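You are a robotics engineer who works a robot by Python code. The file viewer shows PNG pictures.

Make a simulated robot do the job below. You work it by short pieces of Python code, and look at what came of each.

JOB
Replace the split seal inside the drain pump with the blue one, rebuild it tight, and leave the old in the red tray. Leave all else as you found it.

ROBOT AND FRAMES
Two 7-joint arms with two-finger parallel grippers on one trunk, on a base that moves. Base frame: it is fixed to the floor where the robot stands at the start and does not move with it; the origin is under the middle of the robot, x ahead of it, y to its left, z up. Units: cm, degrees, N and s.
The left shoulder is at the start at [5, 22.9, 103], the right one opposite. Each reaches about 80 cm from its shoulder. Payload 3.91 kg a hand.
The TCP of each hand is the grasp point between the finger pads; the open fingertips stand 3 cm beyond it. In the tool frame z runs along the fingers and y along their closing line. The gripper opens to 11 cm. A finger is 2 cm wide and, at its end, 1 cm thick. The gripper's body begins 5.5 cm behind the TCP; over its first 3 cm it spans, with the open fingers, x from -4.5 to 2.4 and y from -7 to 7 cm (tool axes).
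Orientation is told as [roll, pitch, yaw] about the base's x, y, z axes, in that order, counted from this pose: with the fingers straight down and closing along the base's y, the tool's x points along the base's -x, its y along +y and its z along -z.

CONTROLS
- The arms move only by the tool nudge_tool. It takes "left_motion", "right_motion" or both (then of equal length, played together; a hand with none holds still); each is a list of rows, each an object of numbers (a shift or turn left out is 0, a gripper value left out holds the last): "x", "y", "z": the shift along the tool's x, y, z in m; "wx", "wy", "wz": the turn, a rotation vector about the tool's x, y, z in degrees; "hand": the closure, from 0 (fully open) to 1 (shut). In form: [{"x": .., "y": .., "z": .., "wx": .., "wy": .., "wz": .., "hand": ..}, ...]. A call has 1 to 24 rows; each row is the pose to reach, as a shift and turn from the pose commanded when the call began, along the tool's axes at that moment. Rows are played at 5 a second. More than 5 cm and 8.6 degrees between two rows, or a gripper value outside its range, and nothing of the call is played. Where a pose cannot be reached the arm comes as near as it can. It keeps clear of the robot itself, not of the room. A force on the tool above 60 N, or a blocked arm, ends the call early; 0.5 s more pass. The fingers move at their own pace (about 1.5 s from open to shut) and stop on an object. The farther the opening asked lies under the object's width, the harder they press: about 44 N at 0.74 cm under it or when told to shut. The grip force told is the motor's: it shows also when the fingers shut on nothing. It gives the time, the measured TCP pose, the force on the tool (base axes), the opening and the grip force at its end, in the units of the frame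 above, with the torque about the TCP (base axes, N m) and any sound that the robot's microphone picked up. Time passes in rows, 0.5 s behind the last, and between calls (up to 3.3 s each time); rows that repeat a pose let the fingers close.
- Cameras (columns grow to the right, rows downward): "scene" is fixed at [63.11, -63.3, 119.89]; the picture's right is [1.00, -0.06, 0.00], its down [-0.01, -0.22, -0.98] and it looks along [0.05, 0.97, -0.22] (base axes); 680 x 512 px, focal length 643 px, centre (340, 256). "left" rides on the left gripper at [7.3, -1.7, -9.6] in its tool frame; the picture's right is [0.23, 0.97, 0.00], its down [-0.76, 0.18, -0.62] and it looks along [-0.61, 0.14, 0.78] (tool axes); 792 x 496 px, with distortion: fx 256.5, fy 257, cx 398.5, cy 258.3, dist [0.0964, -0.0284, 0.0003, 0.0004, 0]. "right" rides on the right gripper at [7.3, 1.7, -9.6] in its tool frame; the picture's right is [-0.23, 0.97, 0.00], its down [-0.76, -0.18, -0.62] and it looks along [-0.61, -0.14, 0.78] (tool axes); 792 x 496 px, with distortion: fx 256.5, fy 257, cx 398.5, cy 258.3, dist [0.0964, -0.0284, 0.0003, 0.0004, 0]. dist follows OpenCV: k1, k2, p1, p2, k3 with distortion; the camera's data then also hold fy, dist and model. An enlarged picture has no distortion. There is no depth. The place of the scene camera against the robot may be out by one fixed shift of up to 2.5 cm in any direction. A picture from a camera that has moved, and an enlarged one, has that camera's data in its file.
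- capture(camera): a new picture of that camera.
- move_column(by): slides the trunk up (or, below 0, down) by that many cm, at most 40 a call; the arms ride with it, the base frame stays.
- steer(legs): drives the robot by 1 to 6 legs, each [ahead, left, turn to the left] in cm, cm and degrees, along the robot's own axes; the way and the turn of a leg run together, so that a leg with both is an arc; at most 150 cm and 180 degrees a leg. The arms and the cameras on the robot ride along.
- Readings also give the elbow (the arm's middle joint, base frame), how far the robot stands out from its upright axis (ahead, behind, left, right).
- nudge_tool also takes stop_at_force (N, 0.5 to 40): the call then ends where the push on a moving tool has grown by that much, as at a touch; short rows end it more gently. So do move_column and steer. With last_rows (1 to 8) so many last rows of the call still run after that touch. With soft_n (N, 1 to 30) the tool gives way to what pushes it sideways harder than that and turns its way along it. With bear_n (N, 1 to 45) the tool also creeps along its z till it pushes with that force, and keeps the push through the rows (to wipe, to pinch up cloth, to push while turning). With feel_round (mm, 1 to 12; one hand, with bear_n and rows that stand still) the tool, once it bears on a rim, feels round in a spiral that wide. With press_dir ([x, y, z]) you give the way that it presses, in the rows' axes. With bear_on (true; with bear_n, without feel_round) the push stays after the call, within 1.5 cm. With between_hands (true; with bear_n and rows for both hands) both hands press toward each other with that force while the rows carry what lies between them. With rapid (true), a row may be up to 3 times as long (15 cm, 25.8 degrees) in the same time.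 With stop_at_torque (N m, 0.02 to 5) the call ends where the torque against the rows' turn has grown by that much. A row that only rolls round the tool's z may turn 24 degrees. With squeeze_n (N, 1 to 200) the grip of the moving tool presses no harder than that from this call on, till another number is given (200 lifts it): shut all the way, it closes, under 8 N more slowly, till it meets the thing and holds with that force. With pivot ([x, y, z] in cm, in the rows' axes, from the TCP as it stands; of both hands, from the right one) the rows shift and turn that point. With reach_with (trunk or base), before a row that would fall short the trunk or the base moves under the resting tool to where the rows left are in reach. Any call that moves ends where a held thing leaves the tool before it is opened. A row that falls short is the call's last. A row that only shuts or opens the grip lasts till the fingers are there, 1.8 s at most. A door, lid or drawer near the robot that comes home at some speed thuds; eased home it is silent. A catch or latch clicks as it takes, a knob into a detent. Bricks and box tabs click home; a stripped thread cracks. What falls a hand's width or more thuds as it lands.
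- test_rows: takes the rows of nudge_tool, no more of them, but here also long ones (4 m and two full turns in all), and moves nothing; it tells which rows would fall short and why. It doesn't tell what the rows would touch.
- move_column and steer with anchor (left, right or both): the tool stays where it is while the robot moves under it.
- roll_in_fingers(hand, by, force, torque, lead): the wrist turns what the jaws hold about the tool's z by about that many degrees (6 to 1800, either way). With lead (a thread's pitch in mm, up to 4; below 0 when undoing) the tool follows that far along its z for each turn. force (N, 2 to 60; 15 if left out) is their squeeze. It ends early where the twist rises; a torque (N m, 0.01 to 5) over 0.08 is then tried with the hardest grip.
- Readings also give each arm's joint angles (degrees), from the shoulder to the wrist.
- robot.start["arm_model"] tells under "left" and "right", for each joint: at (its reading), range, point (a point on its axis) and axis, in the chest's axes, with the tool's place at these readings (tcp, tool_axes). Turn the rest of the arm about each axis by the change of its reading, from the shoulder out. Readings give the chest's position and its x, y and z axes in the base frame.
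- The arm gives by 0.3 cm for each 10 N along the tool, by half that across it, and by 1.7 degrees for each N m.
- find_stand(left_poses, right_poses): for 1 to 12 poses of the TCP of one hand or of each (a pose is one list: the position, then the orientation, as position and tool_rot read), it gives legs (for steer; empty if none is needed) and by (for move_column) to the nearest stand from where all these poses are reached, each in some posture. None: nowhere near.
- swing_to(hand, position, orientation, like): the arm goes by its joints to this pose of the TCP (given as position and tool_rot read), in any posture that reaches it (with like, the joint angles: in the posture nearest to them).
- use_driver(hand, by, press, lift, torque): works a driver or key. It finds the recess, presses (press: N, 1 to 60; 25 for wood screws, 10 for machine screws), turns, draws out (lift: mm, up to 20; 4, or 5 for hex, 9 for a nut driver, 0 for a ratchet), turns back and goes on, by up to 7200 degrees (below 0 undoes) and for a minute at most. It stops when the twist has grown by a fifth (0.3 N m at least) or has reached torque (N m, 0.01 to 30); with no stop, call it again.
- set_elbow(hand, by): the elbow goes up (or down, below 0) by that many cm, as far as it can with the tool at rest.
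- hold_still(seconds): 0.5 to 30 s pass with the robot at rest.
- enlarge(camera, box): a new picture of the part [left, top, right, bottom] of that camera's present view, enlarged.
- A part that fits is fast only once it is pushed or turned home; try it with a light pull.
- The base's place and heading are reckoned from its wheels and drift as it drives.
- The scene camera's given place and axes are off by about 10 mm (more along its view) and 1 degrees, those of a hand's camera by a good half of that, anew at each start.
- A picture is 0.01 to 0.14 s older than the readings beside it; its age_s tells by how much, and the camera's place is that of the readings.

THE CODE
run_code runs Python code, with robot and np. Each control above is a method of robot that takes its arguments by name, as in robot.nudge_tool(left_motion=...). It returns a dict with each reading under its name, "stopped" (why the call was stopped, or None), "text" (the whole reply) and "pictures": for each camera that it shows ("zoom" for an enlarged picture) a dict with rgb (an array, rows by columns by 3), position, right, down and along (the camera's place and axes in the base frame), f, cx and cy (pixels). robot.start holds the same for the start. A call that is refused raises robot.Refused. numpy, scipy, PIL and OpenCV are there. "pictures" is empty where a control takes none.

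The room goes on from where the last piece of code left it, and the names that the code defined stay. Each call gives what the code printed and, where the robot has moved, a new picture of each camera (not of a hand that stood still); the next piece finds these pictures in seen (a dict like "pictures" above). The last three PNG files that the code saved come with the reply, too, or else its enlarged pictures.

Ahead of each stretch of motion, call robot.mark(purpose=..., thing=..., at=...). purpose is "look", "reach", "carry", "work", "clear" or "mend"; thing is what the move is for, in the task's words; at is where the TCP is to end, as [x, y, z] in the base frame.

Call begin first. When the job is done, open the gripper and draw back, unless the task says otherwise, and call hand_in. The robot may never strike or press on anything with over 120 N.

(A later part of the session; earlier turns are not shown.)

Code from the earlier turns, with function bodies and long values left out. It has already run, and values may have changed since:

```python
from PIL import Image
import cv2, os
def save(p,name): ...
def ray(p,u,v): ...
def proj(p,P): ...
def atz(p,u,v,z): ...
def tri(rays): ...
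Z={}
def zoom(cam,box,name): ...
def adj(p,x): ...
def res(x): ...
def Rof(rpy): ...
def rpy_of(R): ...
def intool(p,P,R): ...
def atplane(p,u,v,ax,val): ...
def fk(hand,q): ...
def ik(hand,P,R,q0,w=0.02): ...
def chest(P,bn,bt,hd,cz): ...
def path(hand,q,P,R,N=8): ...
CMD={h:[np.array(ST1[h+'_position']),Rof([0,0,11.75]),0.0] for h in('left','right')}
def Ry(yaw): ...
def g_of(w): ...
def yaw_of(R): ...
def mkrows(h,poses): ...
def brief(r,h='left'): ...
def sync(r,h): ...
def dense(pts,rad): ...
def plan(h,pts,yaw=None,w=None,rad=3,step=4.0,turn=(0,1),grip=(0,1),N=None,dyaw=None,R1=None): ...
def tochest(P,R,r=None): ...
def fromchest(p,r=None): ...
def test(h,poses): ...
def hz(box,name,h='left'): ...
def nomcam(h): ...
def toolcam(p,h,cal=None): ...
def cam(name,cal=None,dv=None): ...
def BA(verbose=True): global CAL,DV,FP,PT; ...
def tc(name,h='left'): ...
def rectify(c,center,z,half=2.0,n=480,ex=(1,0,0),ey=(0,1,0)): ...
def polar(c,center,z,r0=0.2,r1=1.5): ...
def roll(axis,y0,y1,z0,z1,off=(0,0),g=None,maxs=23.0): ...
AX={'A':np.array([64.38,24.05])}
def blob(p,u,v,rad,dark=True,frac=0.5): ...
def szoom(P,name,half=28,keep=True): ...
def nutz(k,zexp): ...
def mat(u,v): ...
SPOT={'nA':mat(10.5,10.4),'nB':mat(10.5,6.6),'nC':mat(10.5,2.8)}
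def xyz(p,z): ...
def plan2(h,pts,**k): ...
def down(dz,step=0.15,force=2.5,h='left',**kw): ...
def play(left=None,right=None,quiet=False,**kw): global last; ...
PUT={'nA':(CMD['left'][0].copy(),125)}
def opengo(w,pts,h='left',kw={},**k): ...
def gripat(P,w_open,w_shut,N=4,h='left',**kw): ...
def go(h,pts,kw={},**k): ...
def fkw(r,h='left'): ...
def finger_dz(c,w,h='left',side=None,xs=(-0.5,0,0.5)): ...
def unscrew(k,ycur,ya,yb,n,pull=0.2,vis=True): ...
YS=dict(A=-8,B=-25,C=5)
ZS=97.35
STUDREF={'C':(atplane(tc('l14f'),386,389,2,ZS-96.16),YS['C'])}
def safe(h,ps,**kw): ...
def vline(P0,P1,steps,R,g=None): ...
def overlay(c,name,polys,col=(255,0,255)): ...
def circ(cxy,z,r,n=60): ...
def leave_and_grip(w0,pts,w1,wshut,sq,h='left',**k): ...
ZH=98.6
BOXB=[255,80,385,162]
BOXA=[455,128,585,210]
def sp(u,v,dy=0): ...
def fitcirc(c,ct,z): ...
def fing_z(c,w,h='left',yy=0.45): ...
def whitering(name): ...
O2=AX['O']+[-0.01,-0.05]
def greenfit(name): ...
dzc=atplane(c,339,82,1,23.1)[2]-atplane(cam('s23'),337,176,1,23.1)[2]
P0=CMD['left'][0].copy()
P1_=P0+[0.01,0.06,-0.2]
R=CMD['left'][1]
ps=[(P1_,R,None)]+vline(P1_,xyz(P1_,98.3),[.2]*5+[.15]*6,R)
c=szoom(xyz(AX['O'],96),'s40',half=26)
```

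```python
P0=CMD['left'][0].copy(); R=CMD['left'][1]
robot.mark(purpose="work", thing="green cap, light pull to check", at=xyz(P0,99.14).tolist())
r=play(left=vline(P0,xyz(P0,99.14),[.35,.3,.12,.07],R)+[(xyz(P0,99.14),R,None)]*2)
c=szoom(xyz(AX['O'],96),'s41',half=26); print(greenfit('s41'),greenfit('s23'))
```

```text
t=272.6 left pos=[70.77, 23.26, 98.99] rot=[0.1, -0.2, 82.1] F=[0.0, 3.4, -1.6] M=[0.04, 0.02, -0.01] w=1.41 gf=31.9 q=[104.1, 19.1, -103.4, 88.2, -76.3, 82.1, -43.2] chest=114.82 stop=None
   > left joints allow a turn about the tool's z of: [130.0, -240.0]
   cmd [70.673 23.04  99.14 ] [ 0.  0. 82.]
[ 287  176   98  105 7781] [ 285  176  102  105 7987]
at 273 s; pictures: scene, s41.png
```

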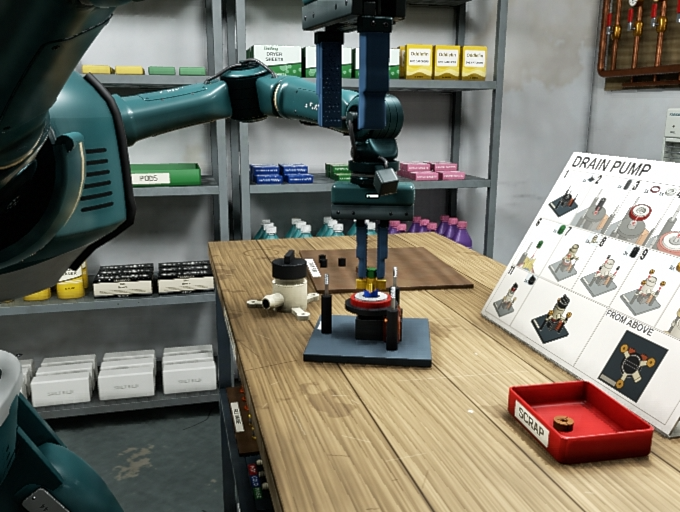

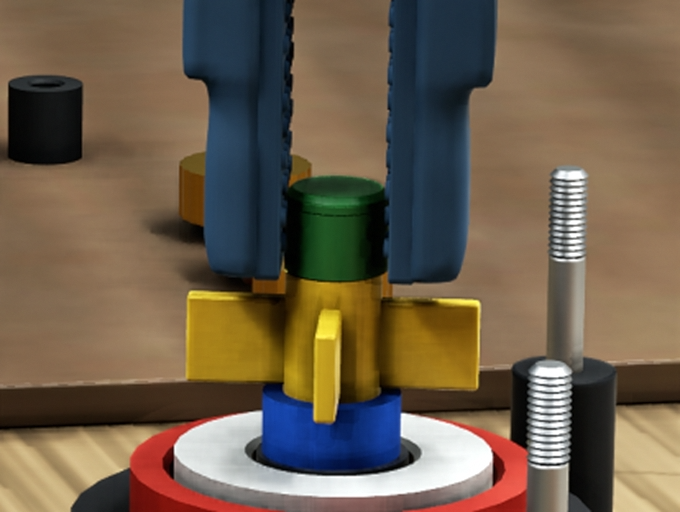

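```python
s=SPOT['H']; P0=CMD['left'][0].copy()
robot.mark(purpose="reach", thing="housing on the bench", at=PUT['H'][0].tolist())
P,R,g=CMD['left']; CMD['left'][2]=g_of(2.8)
ps=[(P.copy(),R,g_of(2.8))]+plan('left',[xyz(P0,104),xyz(s,104),xyz(s,91.67)],w=7.4,grip=(0.08,0.4),yaw=51,turn=(0.1,0.6),rad=3,step=3.2)
ps+=[(ps[-1][0],ps[-1][1],g_of(4.8))]; print(len(ps))
r=safe('left',ps,squeeze_n=25)
hz(BOXB,'gB'); hz(BOXA,'gA')
```

```text
17
t=277.5 left pos=[58.58, 40.5, 91.58] rot=[-0.1, -0.2, 50.6] F=[-0.2, -0.1, 0.7] M=[0.04, -0.02, 0.02] w=5.83 gf=25.6 q=[98.8, 58.7, -108.6, 118.5, -91.5, 78.1, -81.8] chest=114.73 stop=None
   > left joints allow a turn about the tool's z of: [90.0, -250.0]
   cmd [58.5  40.5  91.67] [ 0.  0. 51.]
at 278 s; pictures: scene, left, gB.png, gA.png
```

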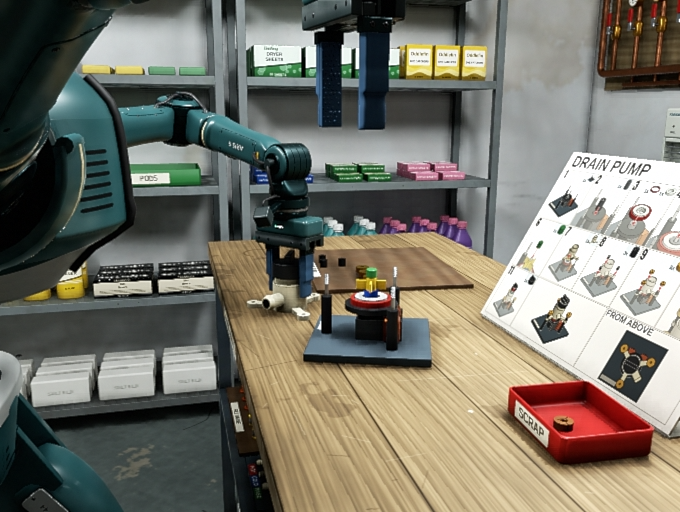

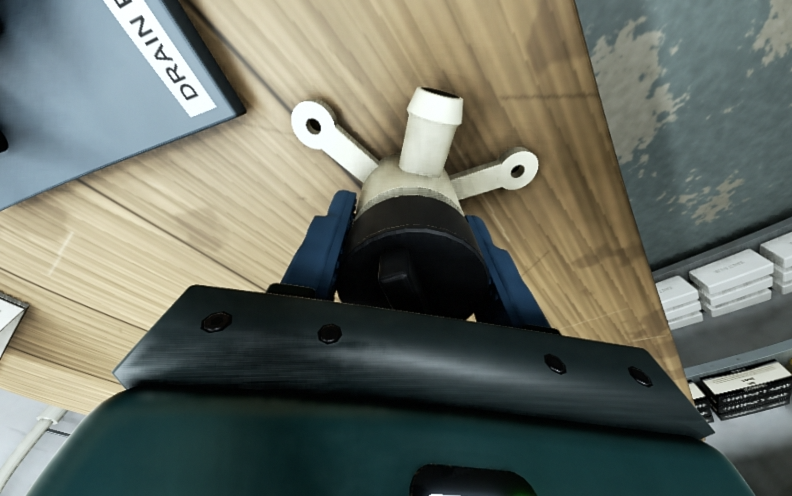

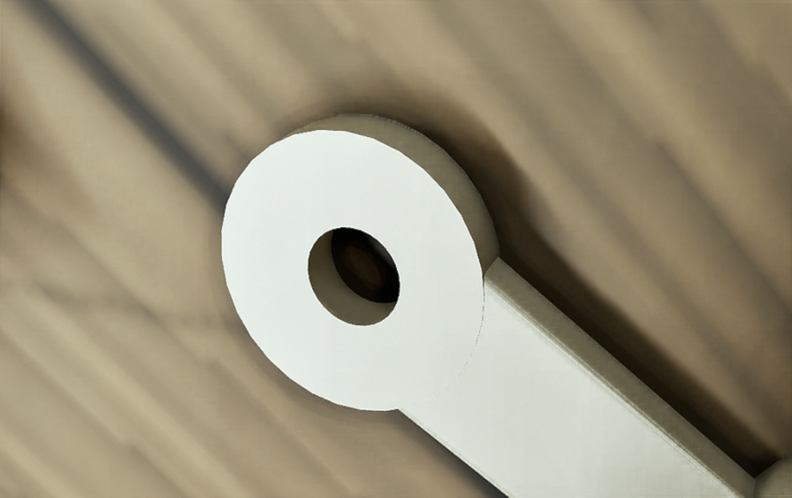

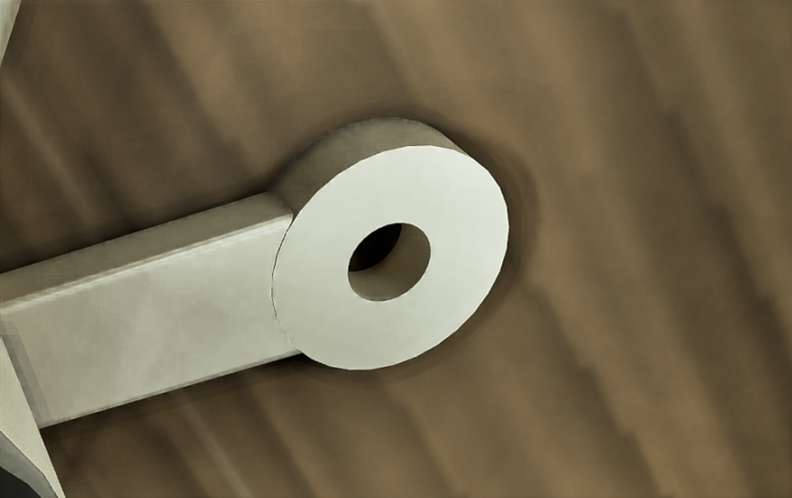

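```python
s=SPOT['H']
robot.mark(purpose="carry", thing="housing, onto its studs", at=xyz(AX['O'],ZH).tolist())
ps=plan('left',[xyz(s,105.6),xyz(AX['O'],105.6),xyz(AX['O'],102.5)],rad=3.5,step=3.0); print(len(ps))
r=safe('left',ps)
hz(BOXB,'hB'); hz(BOXA,'hA'); c=szoom(xyz(AX['O'],96.5),'s42',half=50); print(finger_dz(c,5.84))
```

```text
15
t=280.9 left pos=[70.58, 22.92, 102.33] rot=[-0.1, -0.2, 50.6] F=[-0.7, -0.6, -0.8] M=[-0.02, 0.01, 0.0] w=5.83 gf=25.6 q=[106.2, 19.2, -100.0, 87.2, -74.6, 86.4, -74.8] chest=114.79 stop=None
   > left joints allow a turn about the tool's z of: [100.0, -270.0]
   cmd [ 70.673  23.03  102.5  ] [ 0.  0. 51.]
[-0.02, -0.02, 0.0]
at 281 s; pictures: scene, left, hB.png, hA.png, s42.png
```

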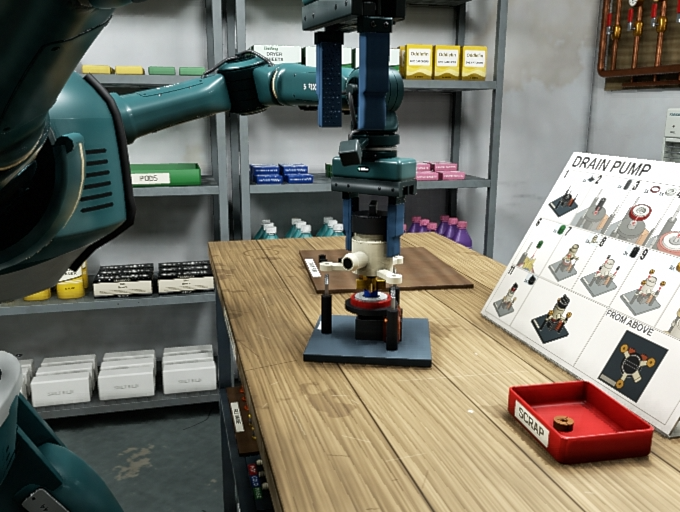

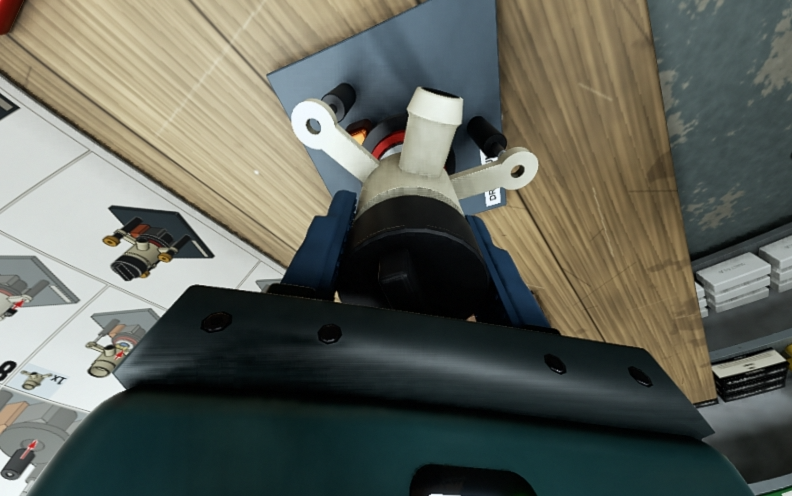

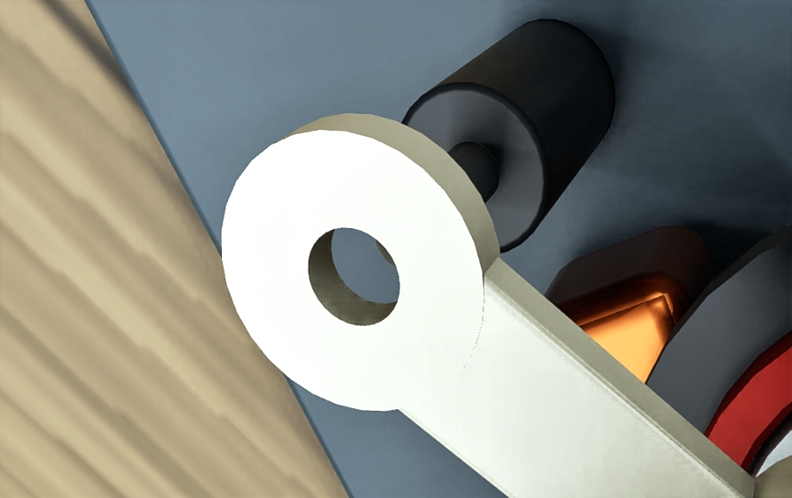

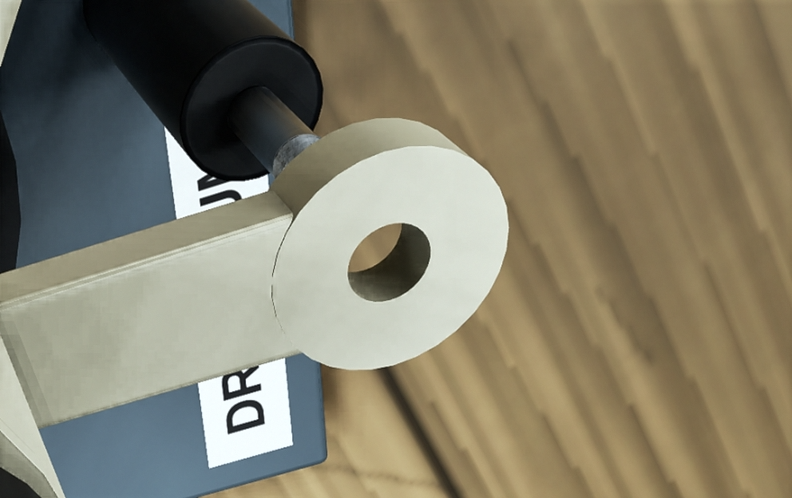

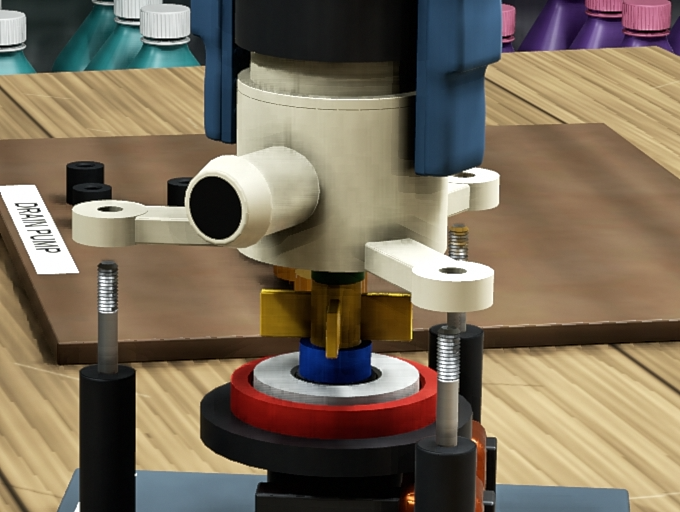

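```python
ys=dict(A=24.1,B=17.15,C=28.05)
for k,(a,b) in dict(A=((110.5,209),(107.5,263)),B=((453,270.5),(449,338)),C=((464,174.5),(459,227))).items():
    p,q=atplane(c,*a,1,ys[k]),atplane(c,*b,1,ys[k]); print(k,'lug',p,'stud',q,'dx',round(q[0]-p[0],3))
zl=97.73
for k,n,a,b in(('A','hA',(389.5,262),(252,108)),('B','hB',(353.5,276.5),(474,168))):
    p,q=atz(cam(n),*a,zl),atz(cam(n),*b,92.98); print(k,p,q,(q-p)[:2])
for k,n,a,b in(('A','upA',(389.5,260),(260,119)),):
    p,q=atz(cam(n),*a,zl+2.6),atz(cam(n),*b,96.16); print('at lift-off',k,p,q,(q-p)[:2])
overlay(cam('hA'),'oA',[circ(atz(cam('hA'),252,108,92.98),92.98,.78)]); overlay(cam('hB'),'oB',[circ(atz(cam('hB'),474,168,92.98),92.98,.78)])
```

```text
A lug [64.378 24.1   97.678] stud [64.294 24.1   96.145] dx -0.084
B lug [72.943 17.15  97.677] stud [72.879 17.15  95.886] dx -0.063
C lug [74.679 28.05  97.659] stud [74.57  28.05  96.101] dx -0.109
A [64.396 23.992 97.73 ] [64.292 24.026 92.98 ] [-0.104  0.033]
B [73.026 17.121 97.73 ] [72.955 17.156 92.98 ] [-0.071  0.036]
at lift-off A [ 64.392  23.973 100.33 ] [64.35  23.946 96.16 ] [-0.042 -0.028]
at 281 s; pictures: oA.png, oB.png
```

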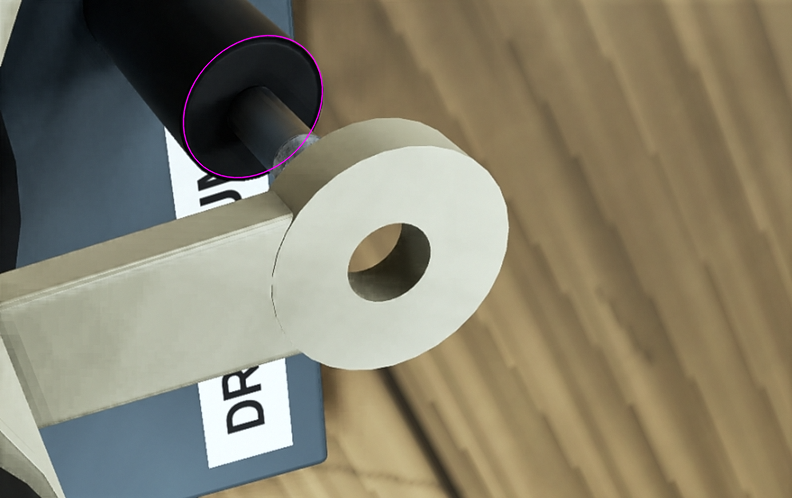

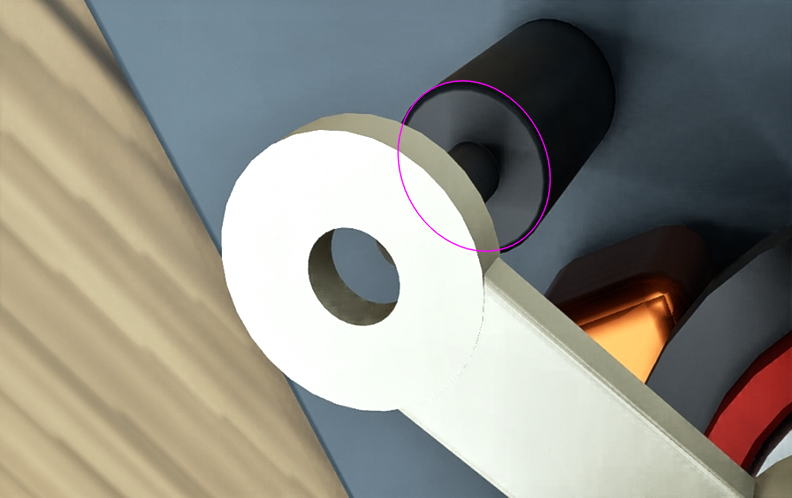

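```python
P0=CMD['left'][0].copy(); P1_=P0+[-0.08,0.02,-0.25]; R=Ry(51.2)
ps=[(P1_,R,None)]+vline(P1_,xyz(P1_,98.2),[.25,.25,.3,.35]+[.45]*4+[.35,.25,.2,.15,.15],R)
r=play(left=ps,stop_at_force=7)
hz([200,60,620,320],'l43'); c=szoom(xyz(AX['O'],96),'s43',half=70); print(finger_dz(c,5.84))
Image.fromarray(np.hstack([Z['s19']['rgb'][200:460,120:480],Z['s43']['rgb'][200:460,120:480]])).resize((1440,520),Image.LANCZOS).save('cmp.png')
```

```text
t=284.3 left pos=[70.62, 23.07, 98.56] rot=[0.1, -0.3, 51.2] F=[0.1, -0.9, 0.8] M=[-0.03, 0.0, 0.01] w=5.83 gf=25.8 q=[102.7, 19.4, -102.0, 88.5, -78.0, 82.8, -73.4] chest=114.79 stop=stopped in row 14 (left hand): the force on the tool changed by as much as was asked; the commanded pose now lies on the row's line, as far along as the tool got
   > left joints allow a turn about the tool's z of: [100.0, -270.0]
   > stopped in row 14 (left hand): the force on the tool changed by as much as was asked; the commanded pose now lies on the row's line, as far along as the tool got
   cmd [70.593 23.05  98.56 ] [ 0.   0.  51.2]
[0.1, 0.09, 0.12]
at 284 s; pictures: scene, left, l43.png, s43.png, cmp.png
```

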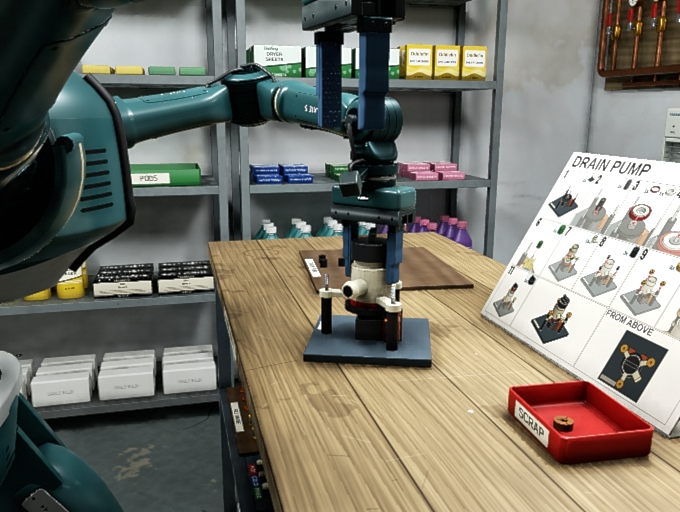

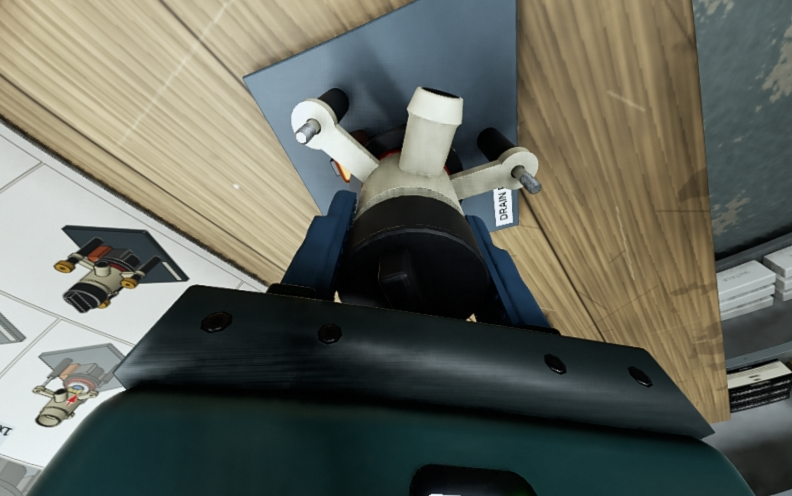

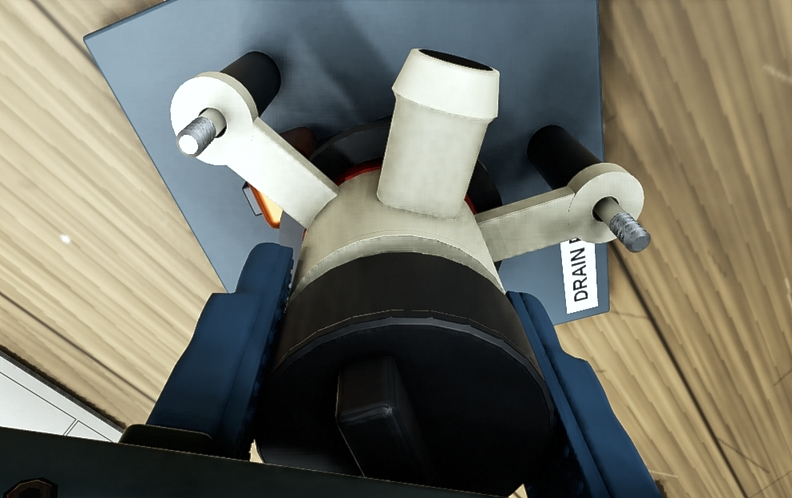

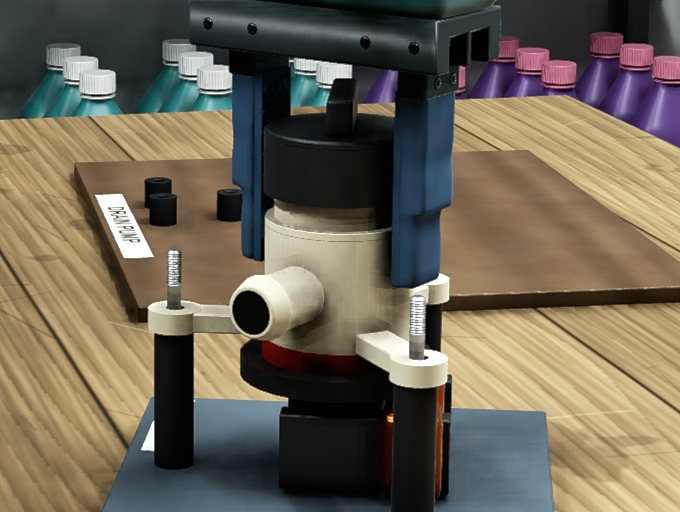

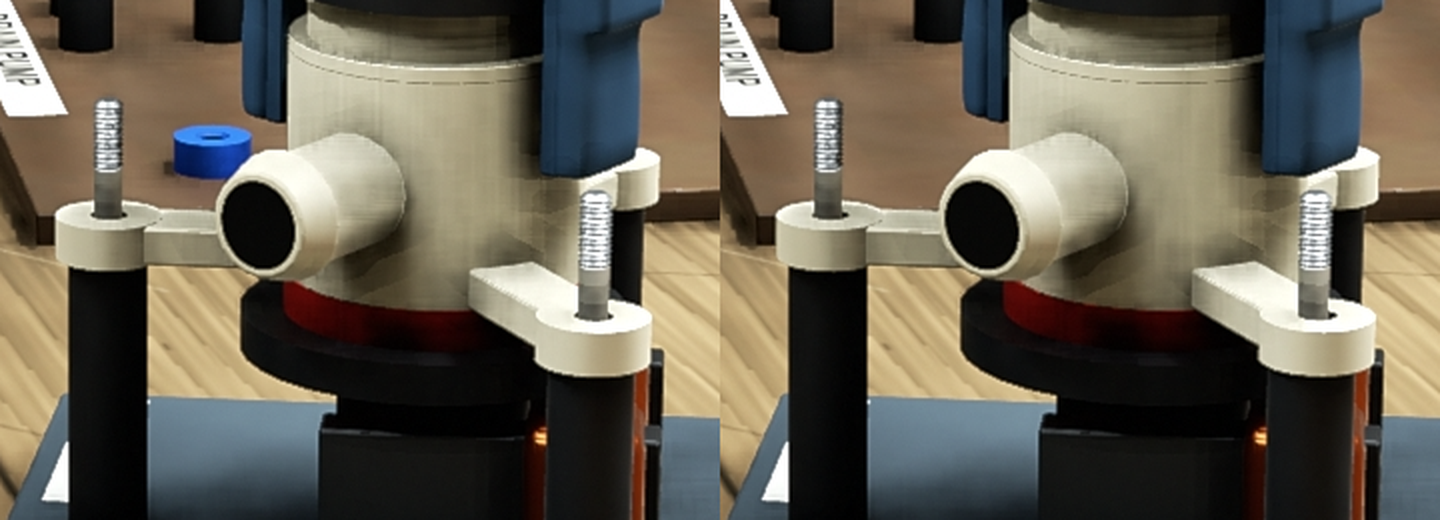

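```python
CMD['left'][0][2]=98.62
def fetch(key,w0,up,w1,wshut,sq,via=None,**k):
    P0=CMD['left'][0].copy(); P,yw=PUT[key]
    pts=[xyz(P0,up)]+([via] if via is not None else [])+[xyz(P,97),P]
    return leave_and_grip(w0,pts,w1,wshut,sq,**({'yaw':yw} if 'dyaw' not in k else {}),**k)
robot.mark(purpose="reach", thing="first spacer on the mat", at=PUT['sA'][0].tolist())
r=fetch('sA',7.2,109,2.8,0.6,15,via=[69.5,33,109],turn=(0.2,0.85),rad=3,step=4.5)
hz([340,170,480,258],'l44f')
```

```text
19 rows
t=289.8 left pos=[64.93, 66.06, 90.4] rot=[0.1, 0.0, 39.7] F=[0.7, 0.1, 0.0] M=[0.01, 0.0, 0.02] w=1.55 gf=11.6 q=[92.8, 62.0, -104.8, 69.4, -84.4, 79.0, -145.3] chest=114.67 stop=None
   > left joints allow a turn about the tool's z of: [20.0, -320.0]
   cmd [64.869 65.927 90.39 ] [ 0.  0. 40.]
at 290 s; pictures: scene, left, l44f.png
```

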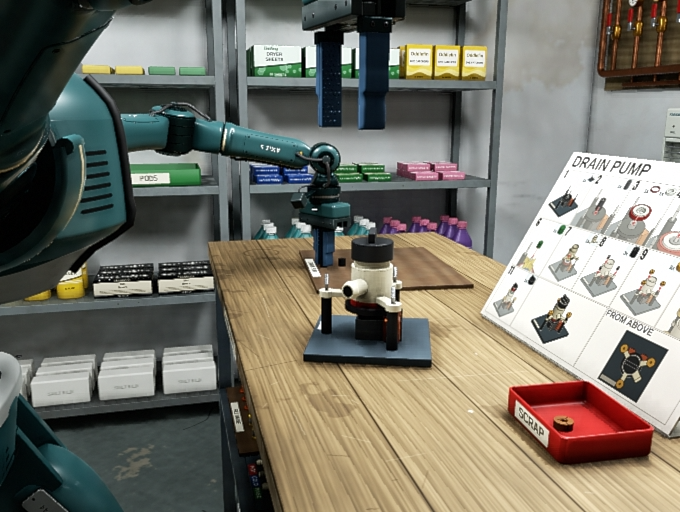

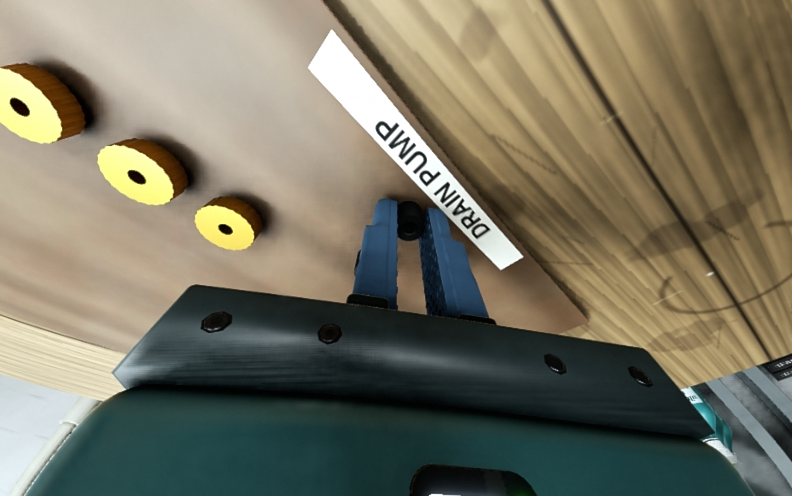

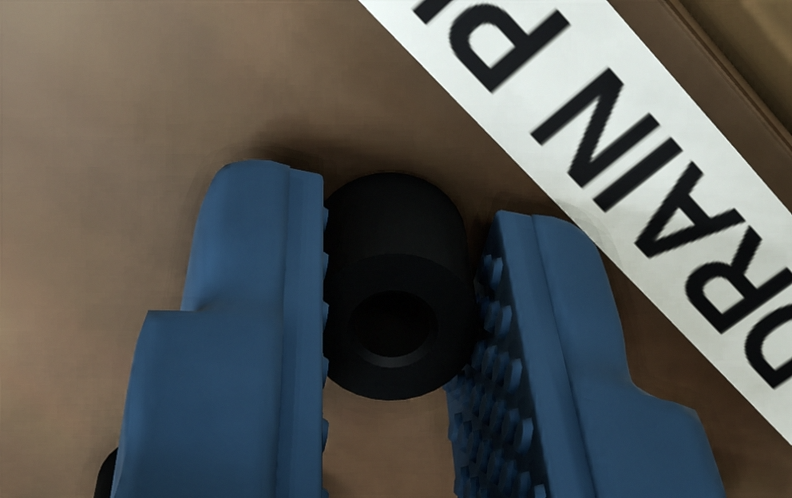

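```python
def spacer_target(k,name,uv):
    sp_=atplane(tc(name),*uv,2,ZS-95.42); R=Ry(YS[k]); st=AX[k]+(R@STUDREF[k][0])[:2]
    T=st-(R@sp_)[:2]; print('spacer in tool',sp_,'stud',st,'target',T); return T
T=spacer_target('A','l44f',(394,329)); s=PUT['sA'][0]
robot.mark(purpose="carry", thing="first spacer, onto the near stud", at=xyz(T,ZS).tolist())
r=safe('left',plan('left',[xyz(s,96.5),[64.4,36,103.5],xyz(T,103.5),xyz(T,100.3)],yaw=YS['A'],turn=(0.12,0.85),rad=2.5,step=4.2))
hz([340,160,480,248],'l45f'); c=szoom(xyz(AX['A'],96),'s45',half=22); print(finger_dz(c,1.55))
```

```text
spacer in tool [ 0.118 -0.     1.93 ] stud [64.373 24.018] target [64.491 24.002]
t=293.1 left pos=[64.58, 23.9, 100.36] rot=[0.2, 0.1, -7.9] F=[-0.1, -0.1, 0.1] M=[0.0, 0.04, 0.0] w=1.54 gf=12.2 q=[103.8, 27.4, -98.0, 104.5, -78.4, 85.6, -123.8] chest=114.71 stop=None
   > left joints allow a turn about the tool's z of: [50.0, -320.0]
   cmd [ 64.491  24.002 100.3  ] [ 0.  0. -8.]
[-0.14, -0.19, -0.16]
at 293 s; pictures: scene, left, l45f.png, s45.png
```

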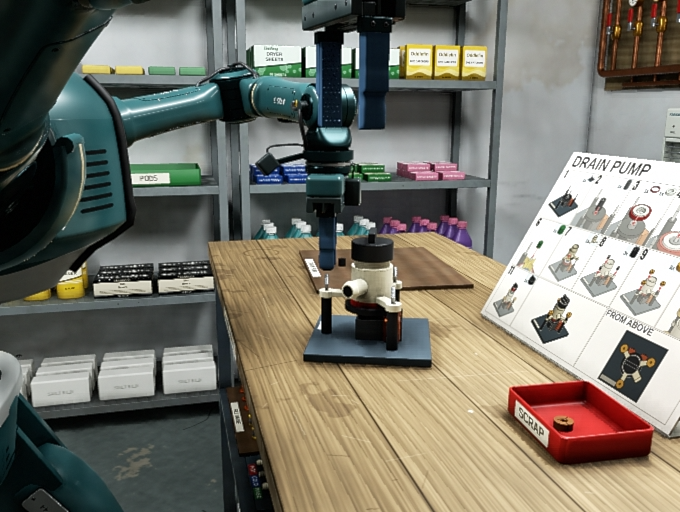

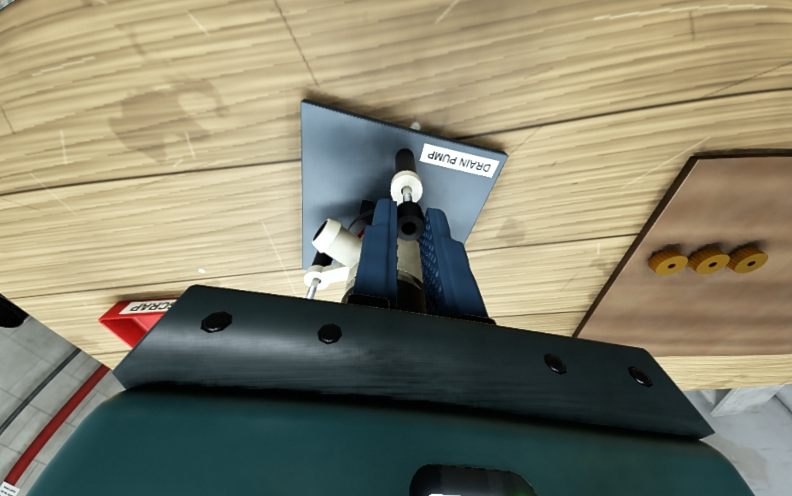

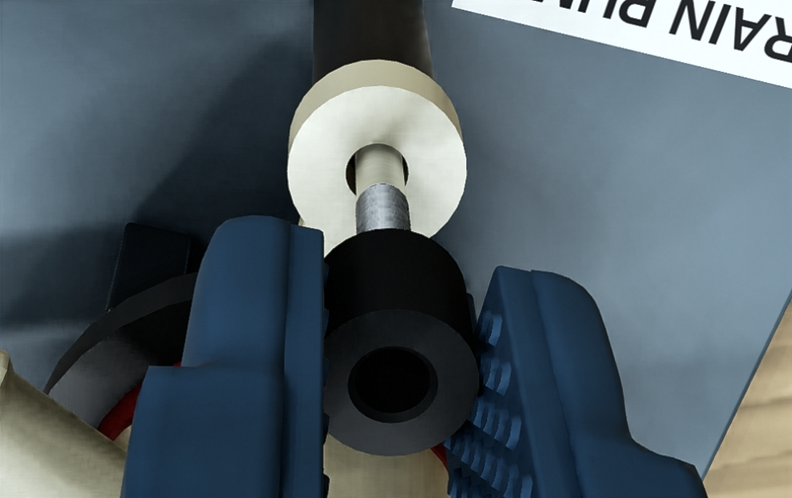

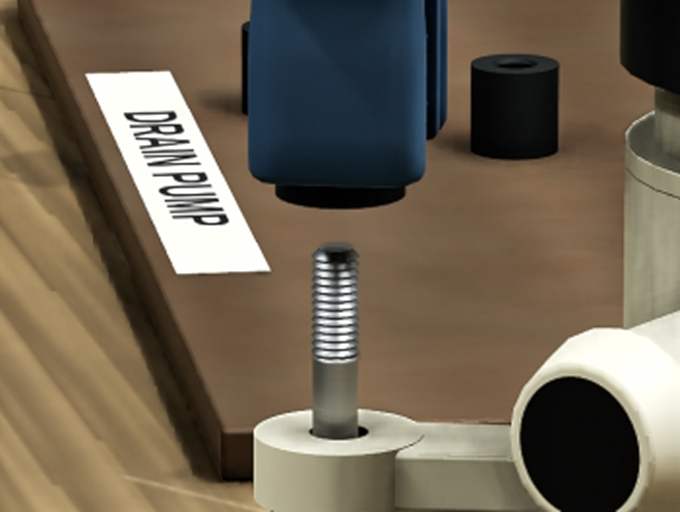

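```python
zb=atplane(c,340,209,1,24.1-0.78)[2]; print('bottom z',zb)
a=atz(cam('l45f'),393,384.5,zb+1.6); b=atz(cam('l45f'),380,169,93.83); print(a,b,b-a)
def slide(d,ztouch,force=4,over=0.25):
    P0=CMD['left'][0].copy(); P1_=P0+[d[0],d[1],-0.25]; R=CMD['left'][1]; L_=P1_[2]-ztouch+over
    n=max(int(round((L_-1.7)/0.45)),0)
    return play(left=[(P1_,R,None)]+vline(P1_,xyz(P1_,ztouch-over),[.25,.3,.4]+[.45]*n+[.3,.2,.15,.1],R),stop_at_force=force)
zt_=100.3-(zb-93.83); print(zt_)
r=slide([-0.05,float(np.clip((b-a)[1],-.1,.1))],zt_)
hz([340,170,480,258],'l46f'); c=szoom(xyz(AX['A'],95),'s46',half=22); print(finger_dz(c,1.55))
```

```text
bottom z 96.83841287303089
[64.329 24.002 98.438] [64.291 24.018 93.83 ] [-0.038  0.016 -4.608]
97.2915871269691
t=295.9 left pos=[64.61, 23.96, 97.28] rot=[0.1, 0.0, -7.9] F=[0.1, -0.6, 0.8] M=[0.01, -0.02, 0.0] w=1.54 gf=12.3 q=[100.8, 27.4, -99.8, 105.2, -81.9, 83.0, -123.1] chest=114.71 stop=stopped in row 11 (left hand): the force on the tool changed by as much as was asked; the commanded pose now lies on the row's line, as far along as the tool got
   > left joints allow a turn about the tool's z of: [50.0, -300.0]
   > stopped in row 11 (left hand): the force on the tool changed by as much as was asked; the commanded pose now lies on the row's line, as far along as the tool got
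   cmd [64.441 24.018 97.281] [ 0.  0. -8.]
[0.05, -0.23, 0.09]
at 296 s; pictures: scene, left, l46f.png, s46.png
```

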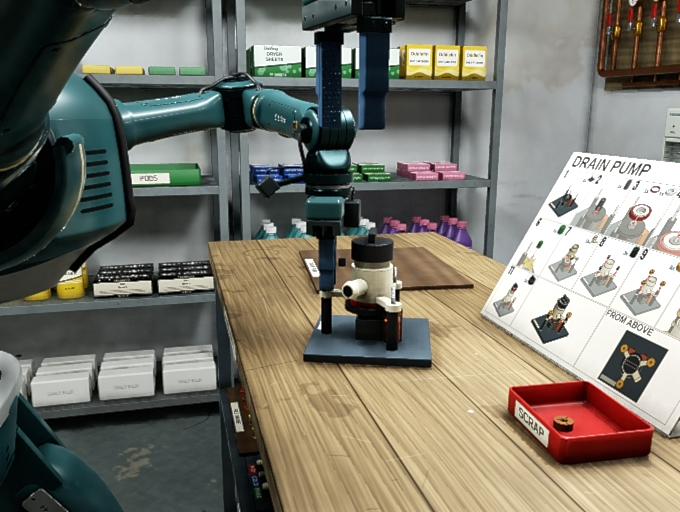

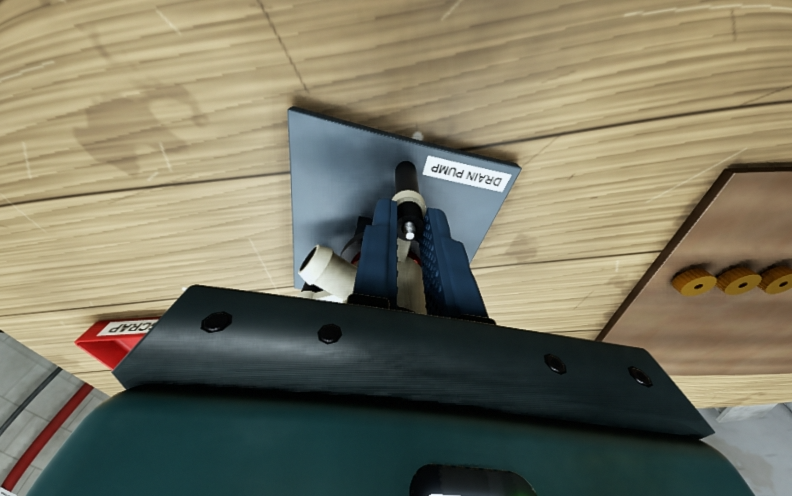

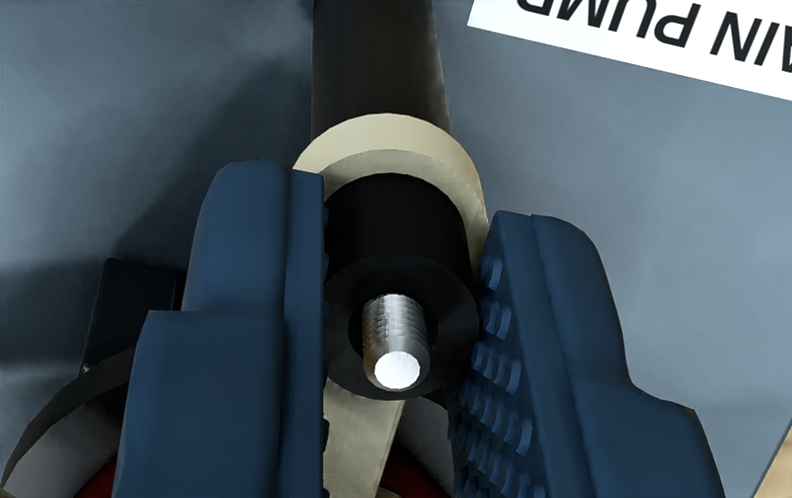

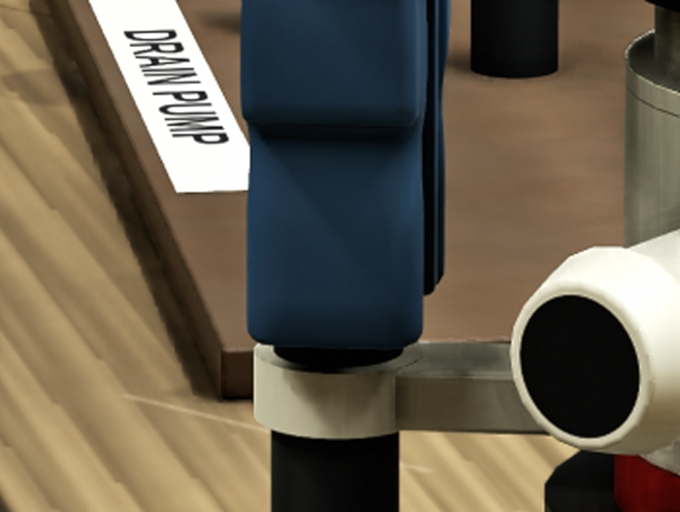

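```python
def edge_dz(c,u,v,w,h='left'):
    P,R,_=CMD[h]; side=-1 if (R@[0,1,0])@(c['position']-P)<0 else 1
    E=P+R@[0,side*(w/2+FP[3]),3]; return round(float(atplane(c,u,v,1,E[1])[2]-E[2]),3)
d=edge_dz(c,333,346.5,1.54); print(d); CMD['left'][0][2]+=d*0.7
robot.mark(purpose="reach", thing="second spacer on the mat", at=PUT['sB'][0].tolist())
r=fetch('sB',2.8,103.5,2.8,0.6,15,via=[64.5,36,103],turn=(0.15,0.85),rad=3,step=4.5)
hz([340,170,480,258],'l47f')
```

```text
0.077
17 rows
t=301.0 left pos=[68.87, 66.79, 90.35] rot=[0.2, 0.0, 39.7] F=[-0.3, -1.2, -0.2] M=[-0.01, -0.02, -0.05] w=1.48 gf=12.2 q=[89.2, 53.0, -101.0, 54.6, -83.7, 80.4, -150.8] chest=114.97 stop=None
   > left joints allow a turn about the tool's z of: [20.0, -320.0]
   cmd [68.785 66.883 90.39 ] [ 0.  0. 40.]
at 301 s; pictures: scene, left, l47f.png
```

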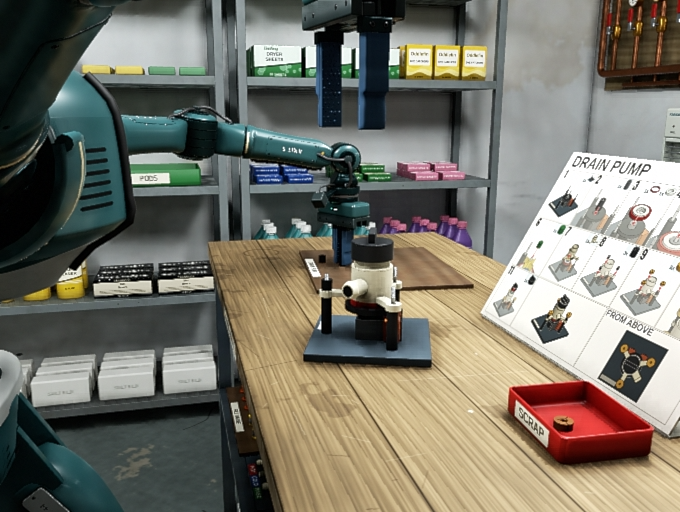

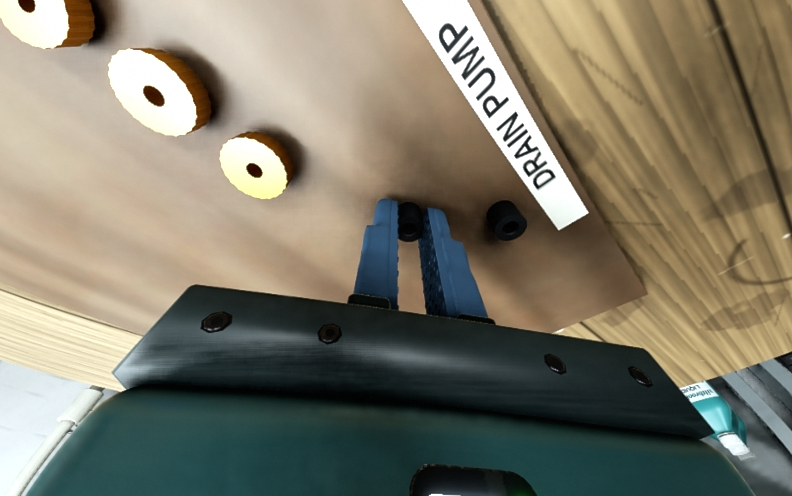

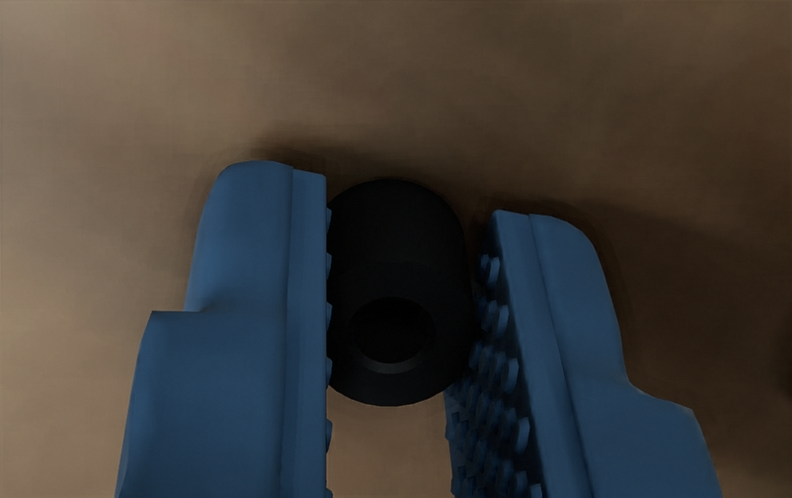

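```python
T=spacer_target('B','l47f',(392,335.5)); s=PUT['sB'][0]
robot.mark(purpose="carry", thing="second spacer, onto the right-hand stud", at=xyz(T,ZS).tolist())
r=safe('left',plan('left',[xyz(s,97),[71.5,33,108.8],xyz(T,108.8),xyz(T,100.3)],yaw=YS['B'],turn=(0.12,0.85),rad=3,step=4.4))
hz([340,160,480,248],'l48f'); c=szoom(xyz(AX['B'],96),'s48',half=22)
```

```text
spacer in tool [ 0.046 -0.002  1.93 ] stud [72.946 17.082] target [72.989 17.064]
t=305.1 left pos=[73.0, 17.0, 100.25] rot=[-0.1, 0.1, -25.1] F=[-0.2, 0.6, 0.2] M=[0.02, 0.0, 0.04] w=1.48 gf=12.2 q=[100.6, 7.9, -96.9, 76.2, -78.5, 87.4, -149.5] chest=114.7 stop=None
   > left joints allow a turn about the tool's z of: [20.0, -340.0]
   cmd [ 72.989  17.064 100.3  ] [  0.   0. -25.]
at 305 s; pictures: scene, left, l48f.png, s48.png
```

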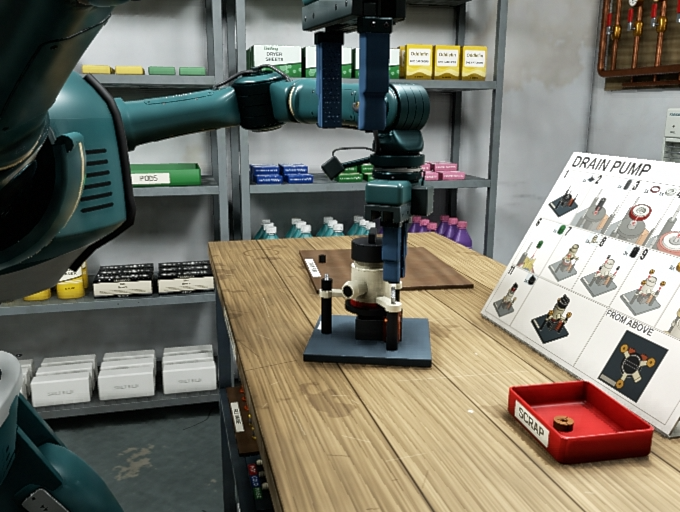

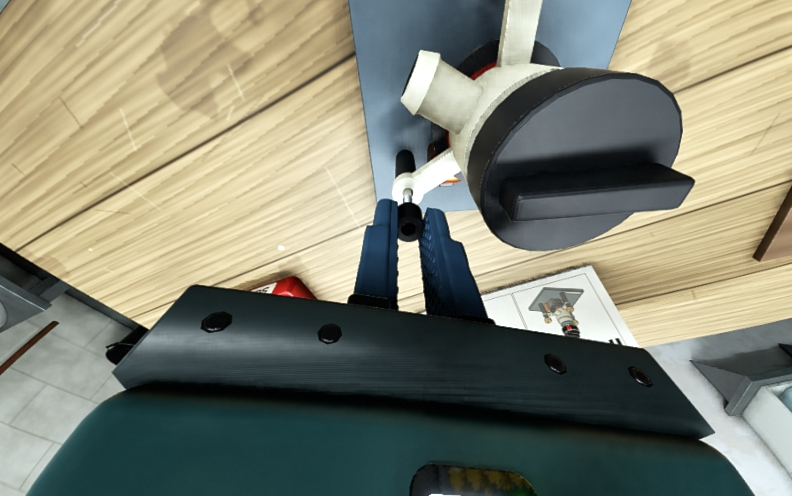

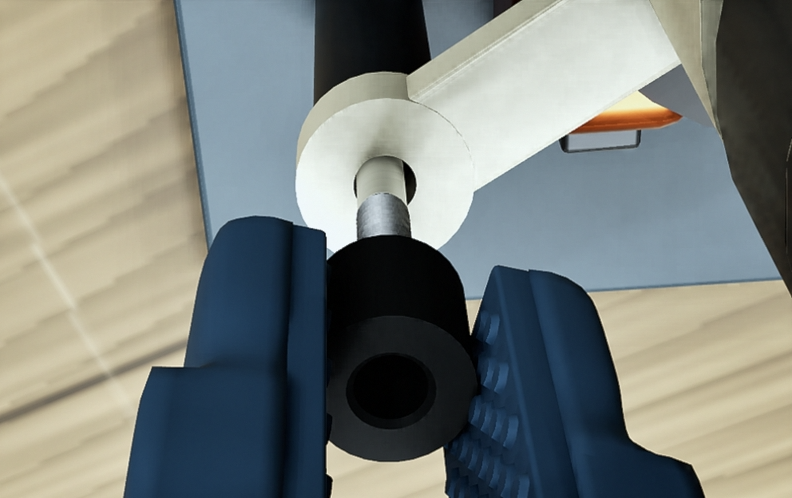

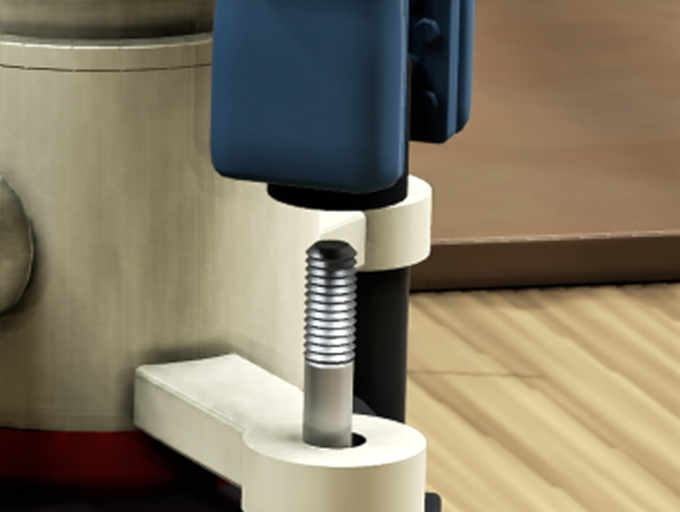

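```python
pb=atplane(c,337.5,210,1,17.15-0.78); zb=pb[2]; dx=atplane(c,332,245,1,17.15)[0]-atplane(c,337.5,189,1,17.15)[0]
a=atz(cam('l48f'),391,391,zb+1.6); b=atz(cam('l48f'),381,180,93.83); print(zb,dx,b-a)
d=[(dx+(b-a)[0])/2,float(np.clip((b-a)[1],-.1,.1))]; assert abs(d[0])<0.15
r=slide(d,100.3-(zb-93.83))
hz([340,170,480,258],'l49f'); c=szoom(xyz(AX['B'],95),'s49',half=22)
```

```text
96.77745919339347 -0.047821911582801135 [ 0.001  0.047 -4.547]
t=308.0 left pos=[73.02, 17.03, 97.33] rot=[-0.1, 0.1, -25.1] F=[0.4, 0.8, -0.1] M=[-0.01, 0.02, -0.01] w=1.48 gf=11.6 q=[97.9, 8.2, -98.4, 77.1, -80.7, 84.7, -149.0] chest=114.7 stop=stopped in row 11 (left hand): the force on the tool changed by as much as was asked; the commanded pose now lies on the row's line, as far along as the tool got
   > left joints allow a turn about the tool's z of: [20.0, -340.0]
   > stopped in row 11 (left hand): the force on the tool changed by as much as was asked; the commanded pose now lies on the row's line, as far along as the tool got
   cmd [72.965 17.111 97.33 ] [  0.   0. -25.]
at 308 s; pictures: scene, left, l49f.png, s49.png
```

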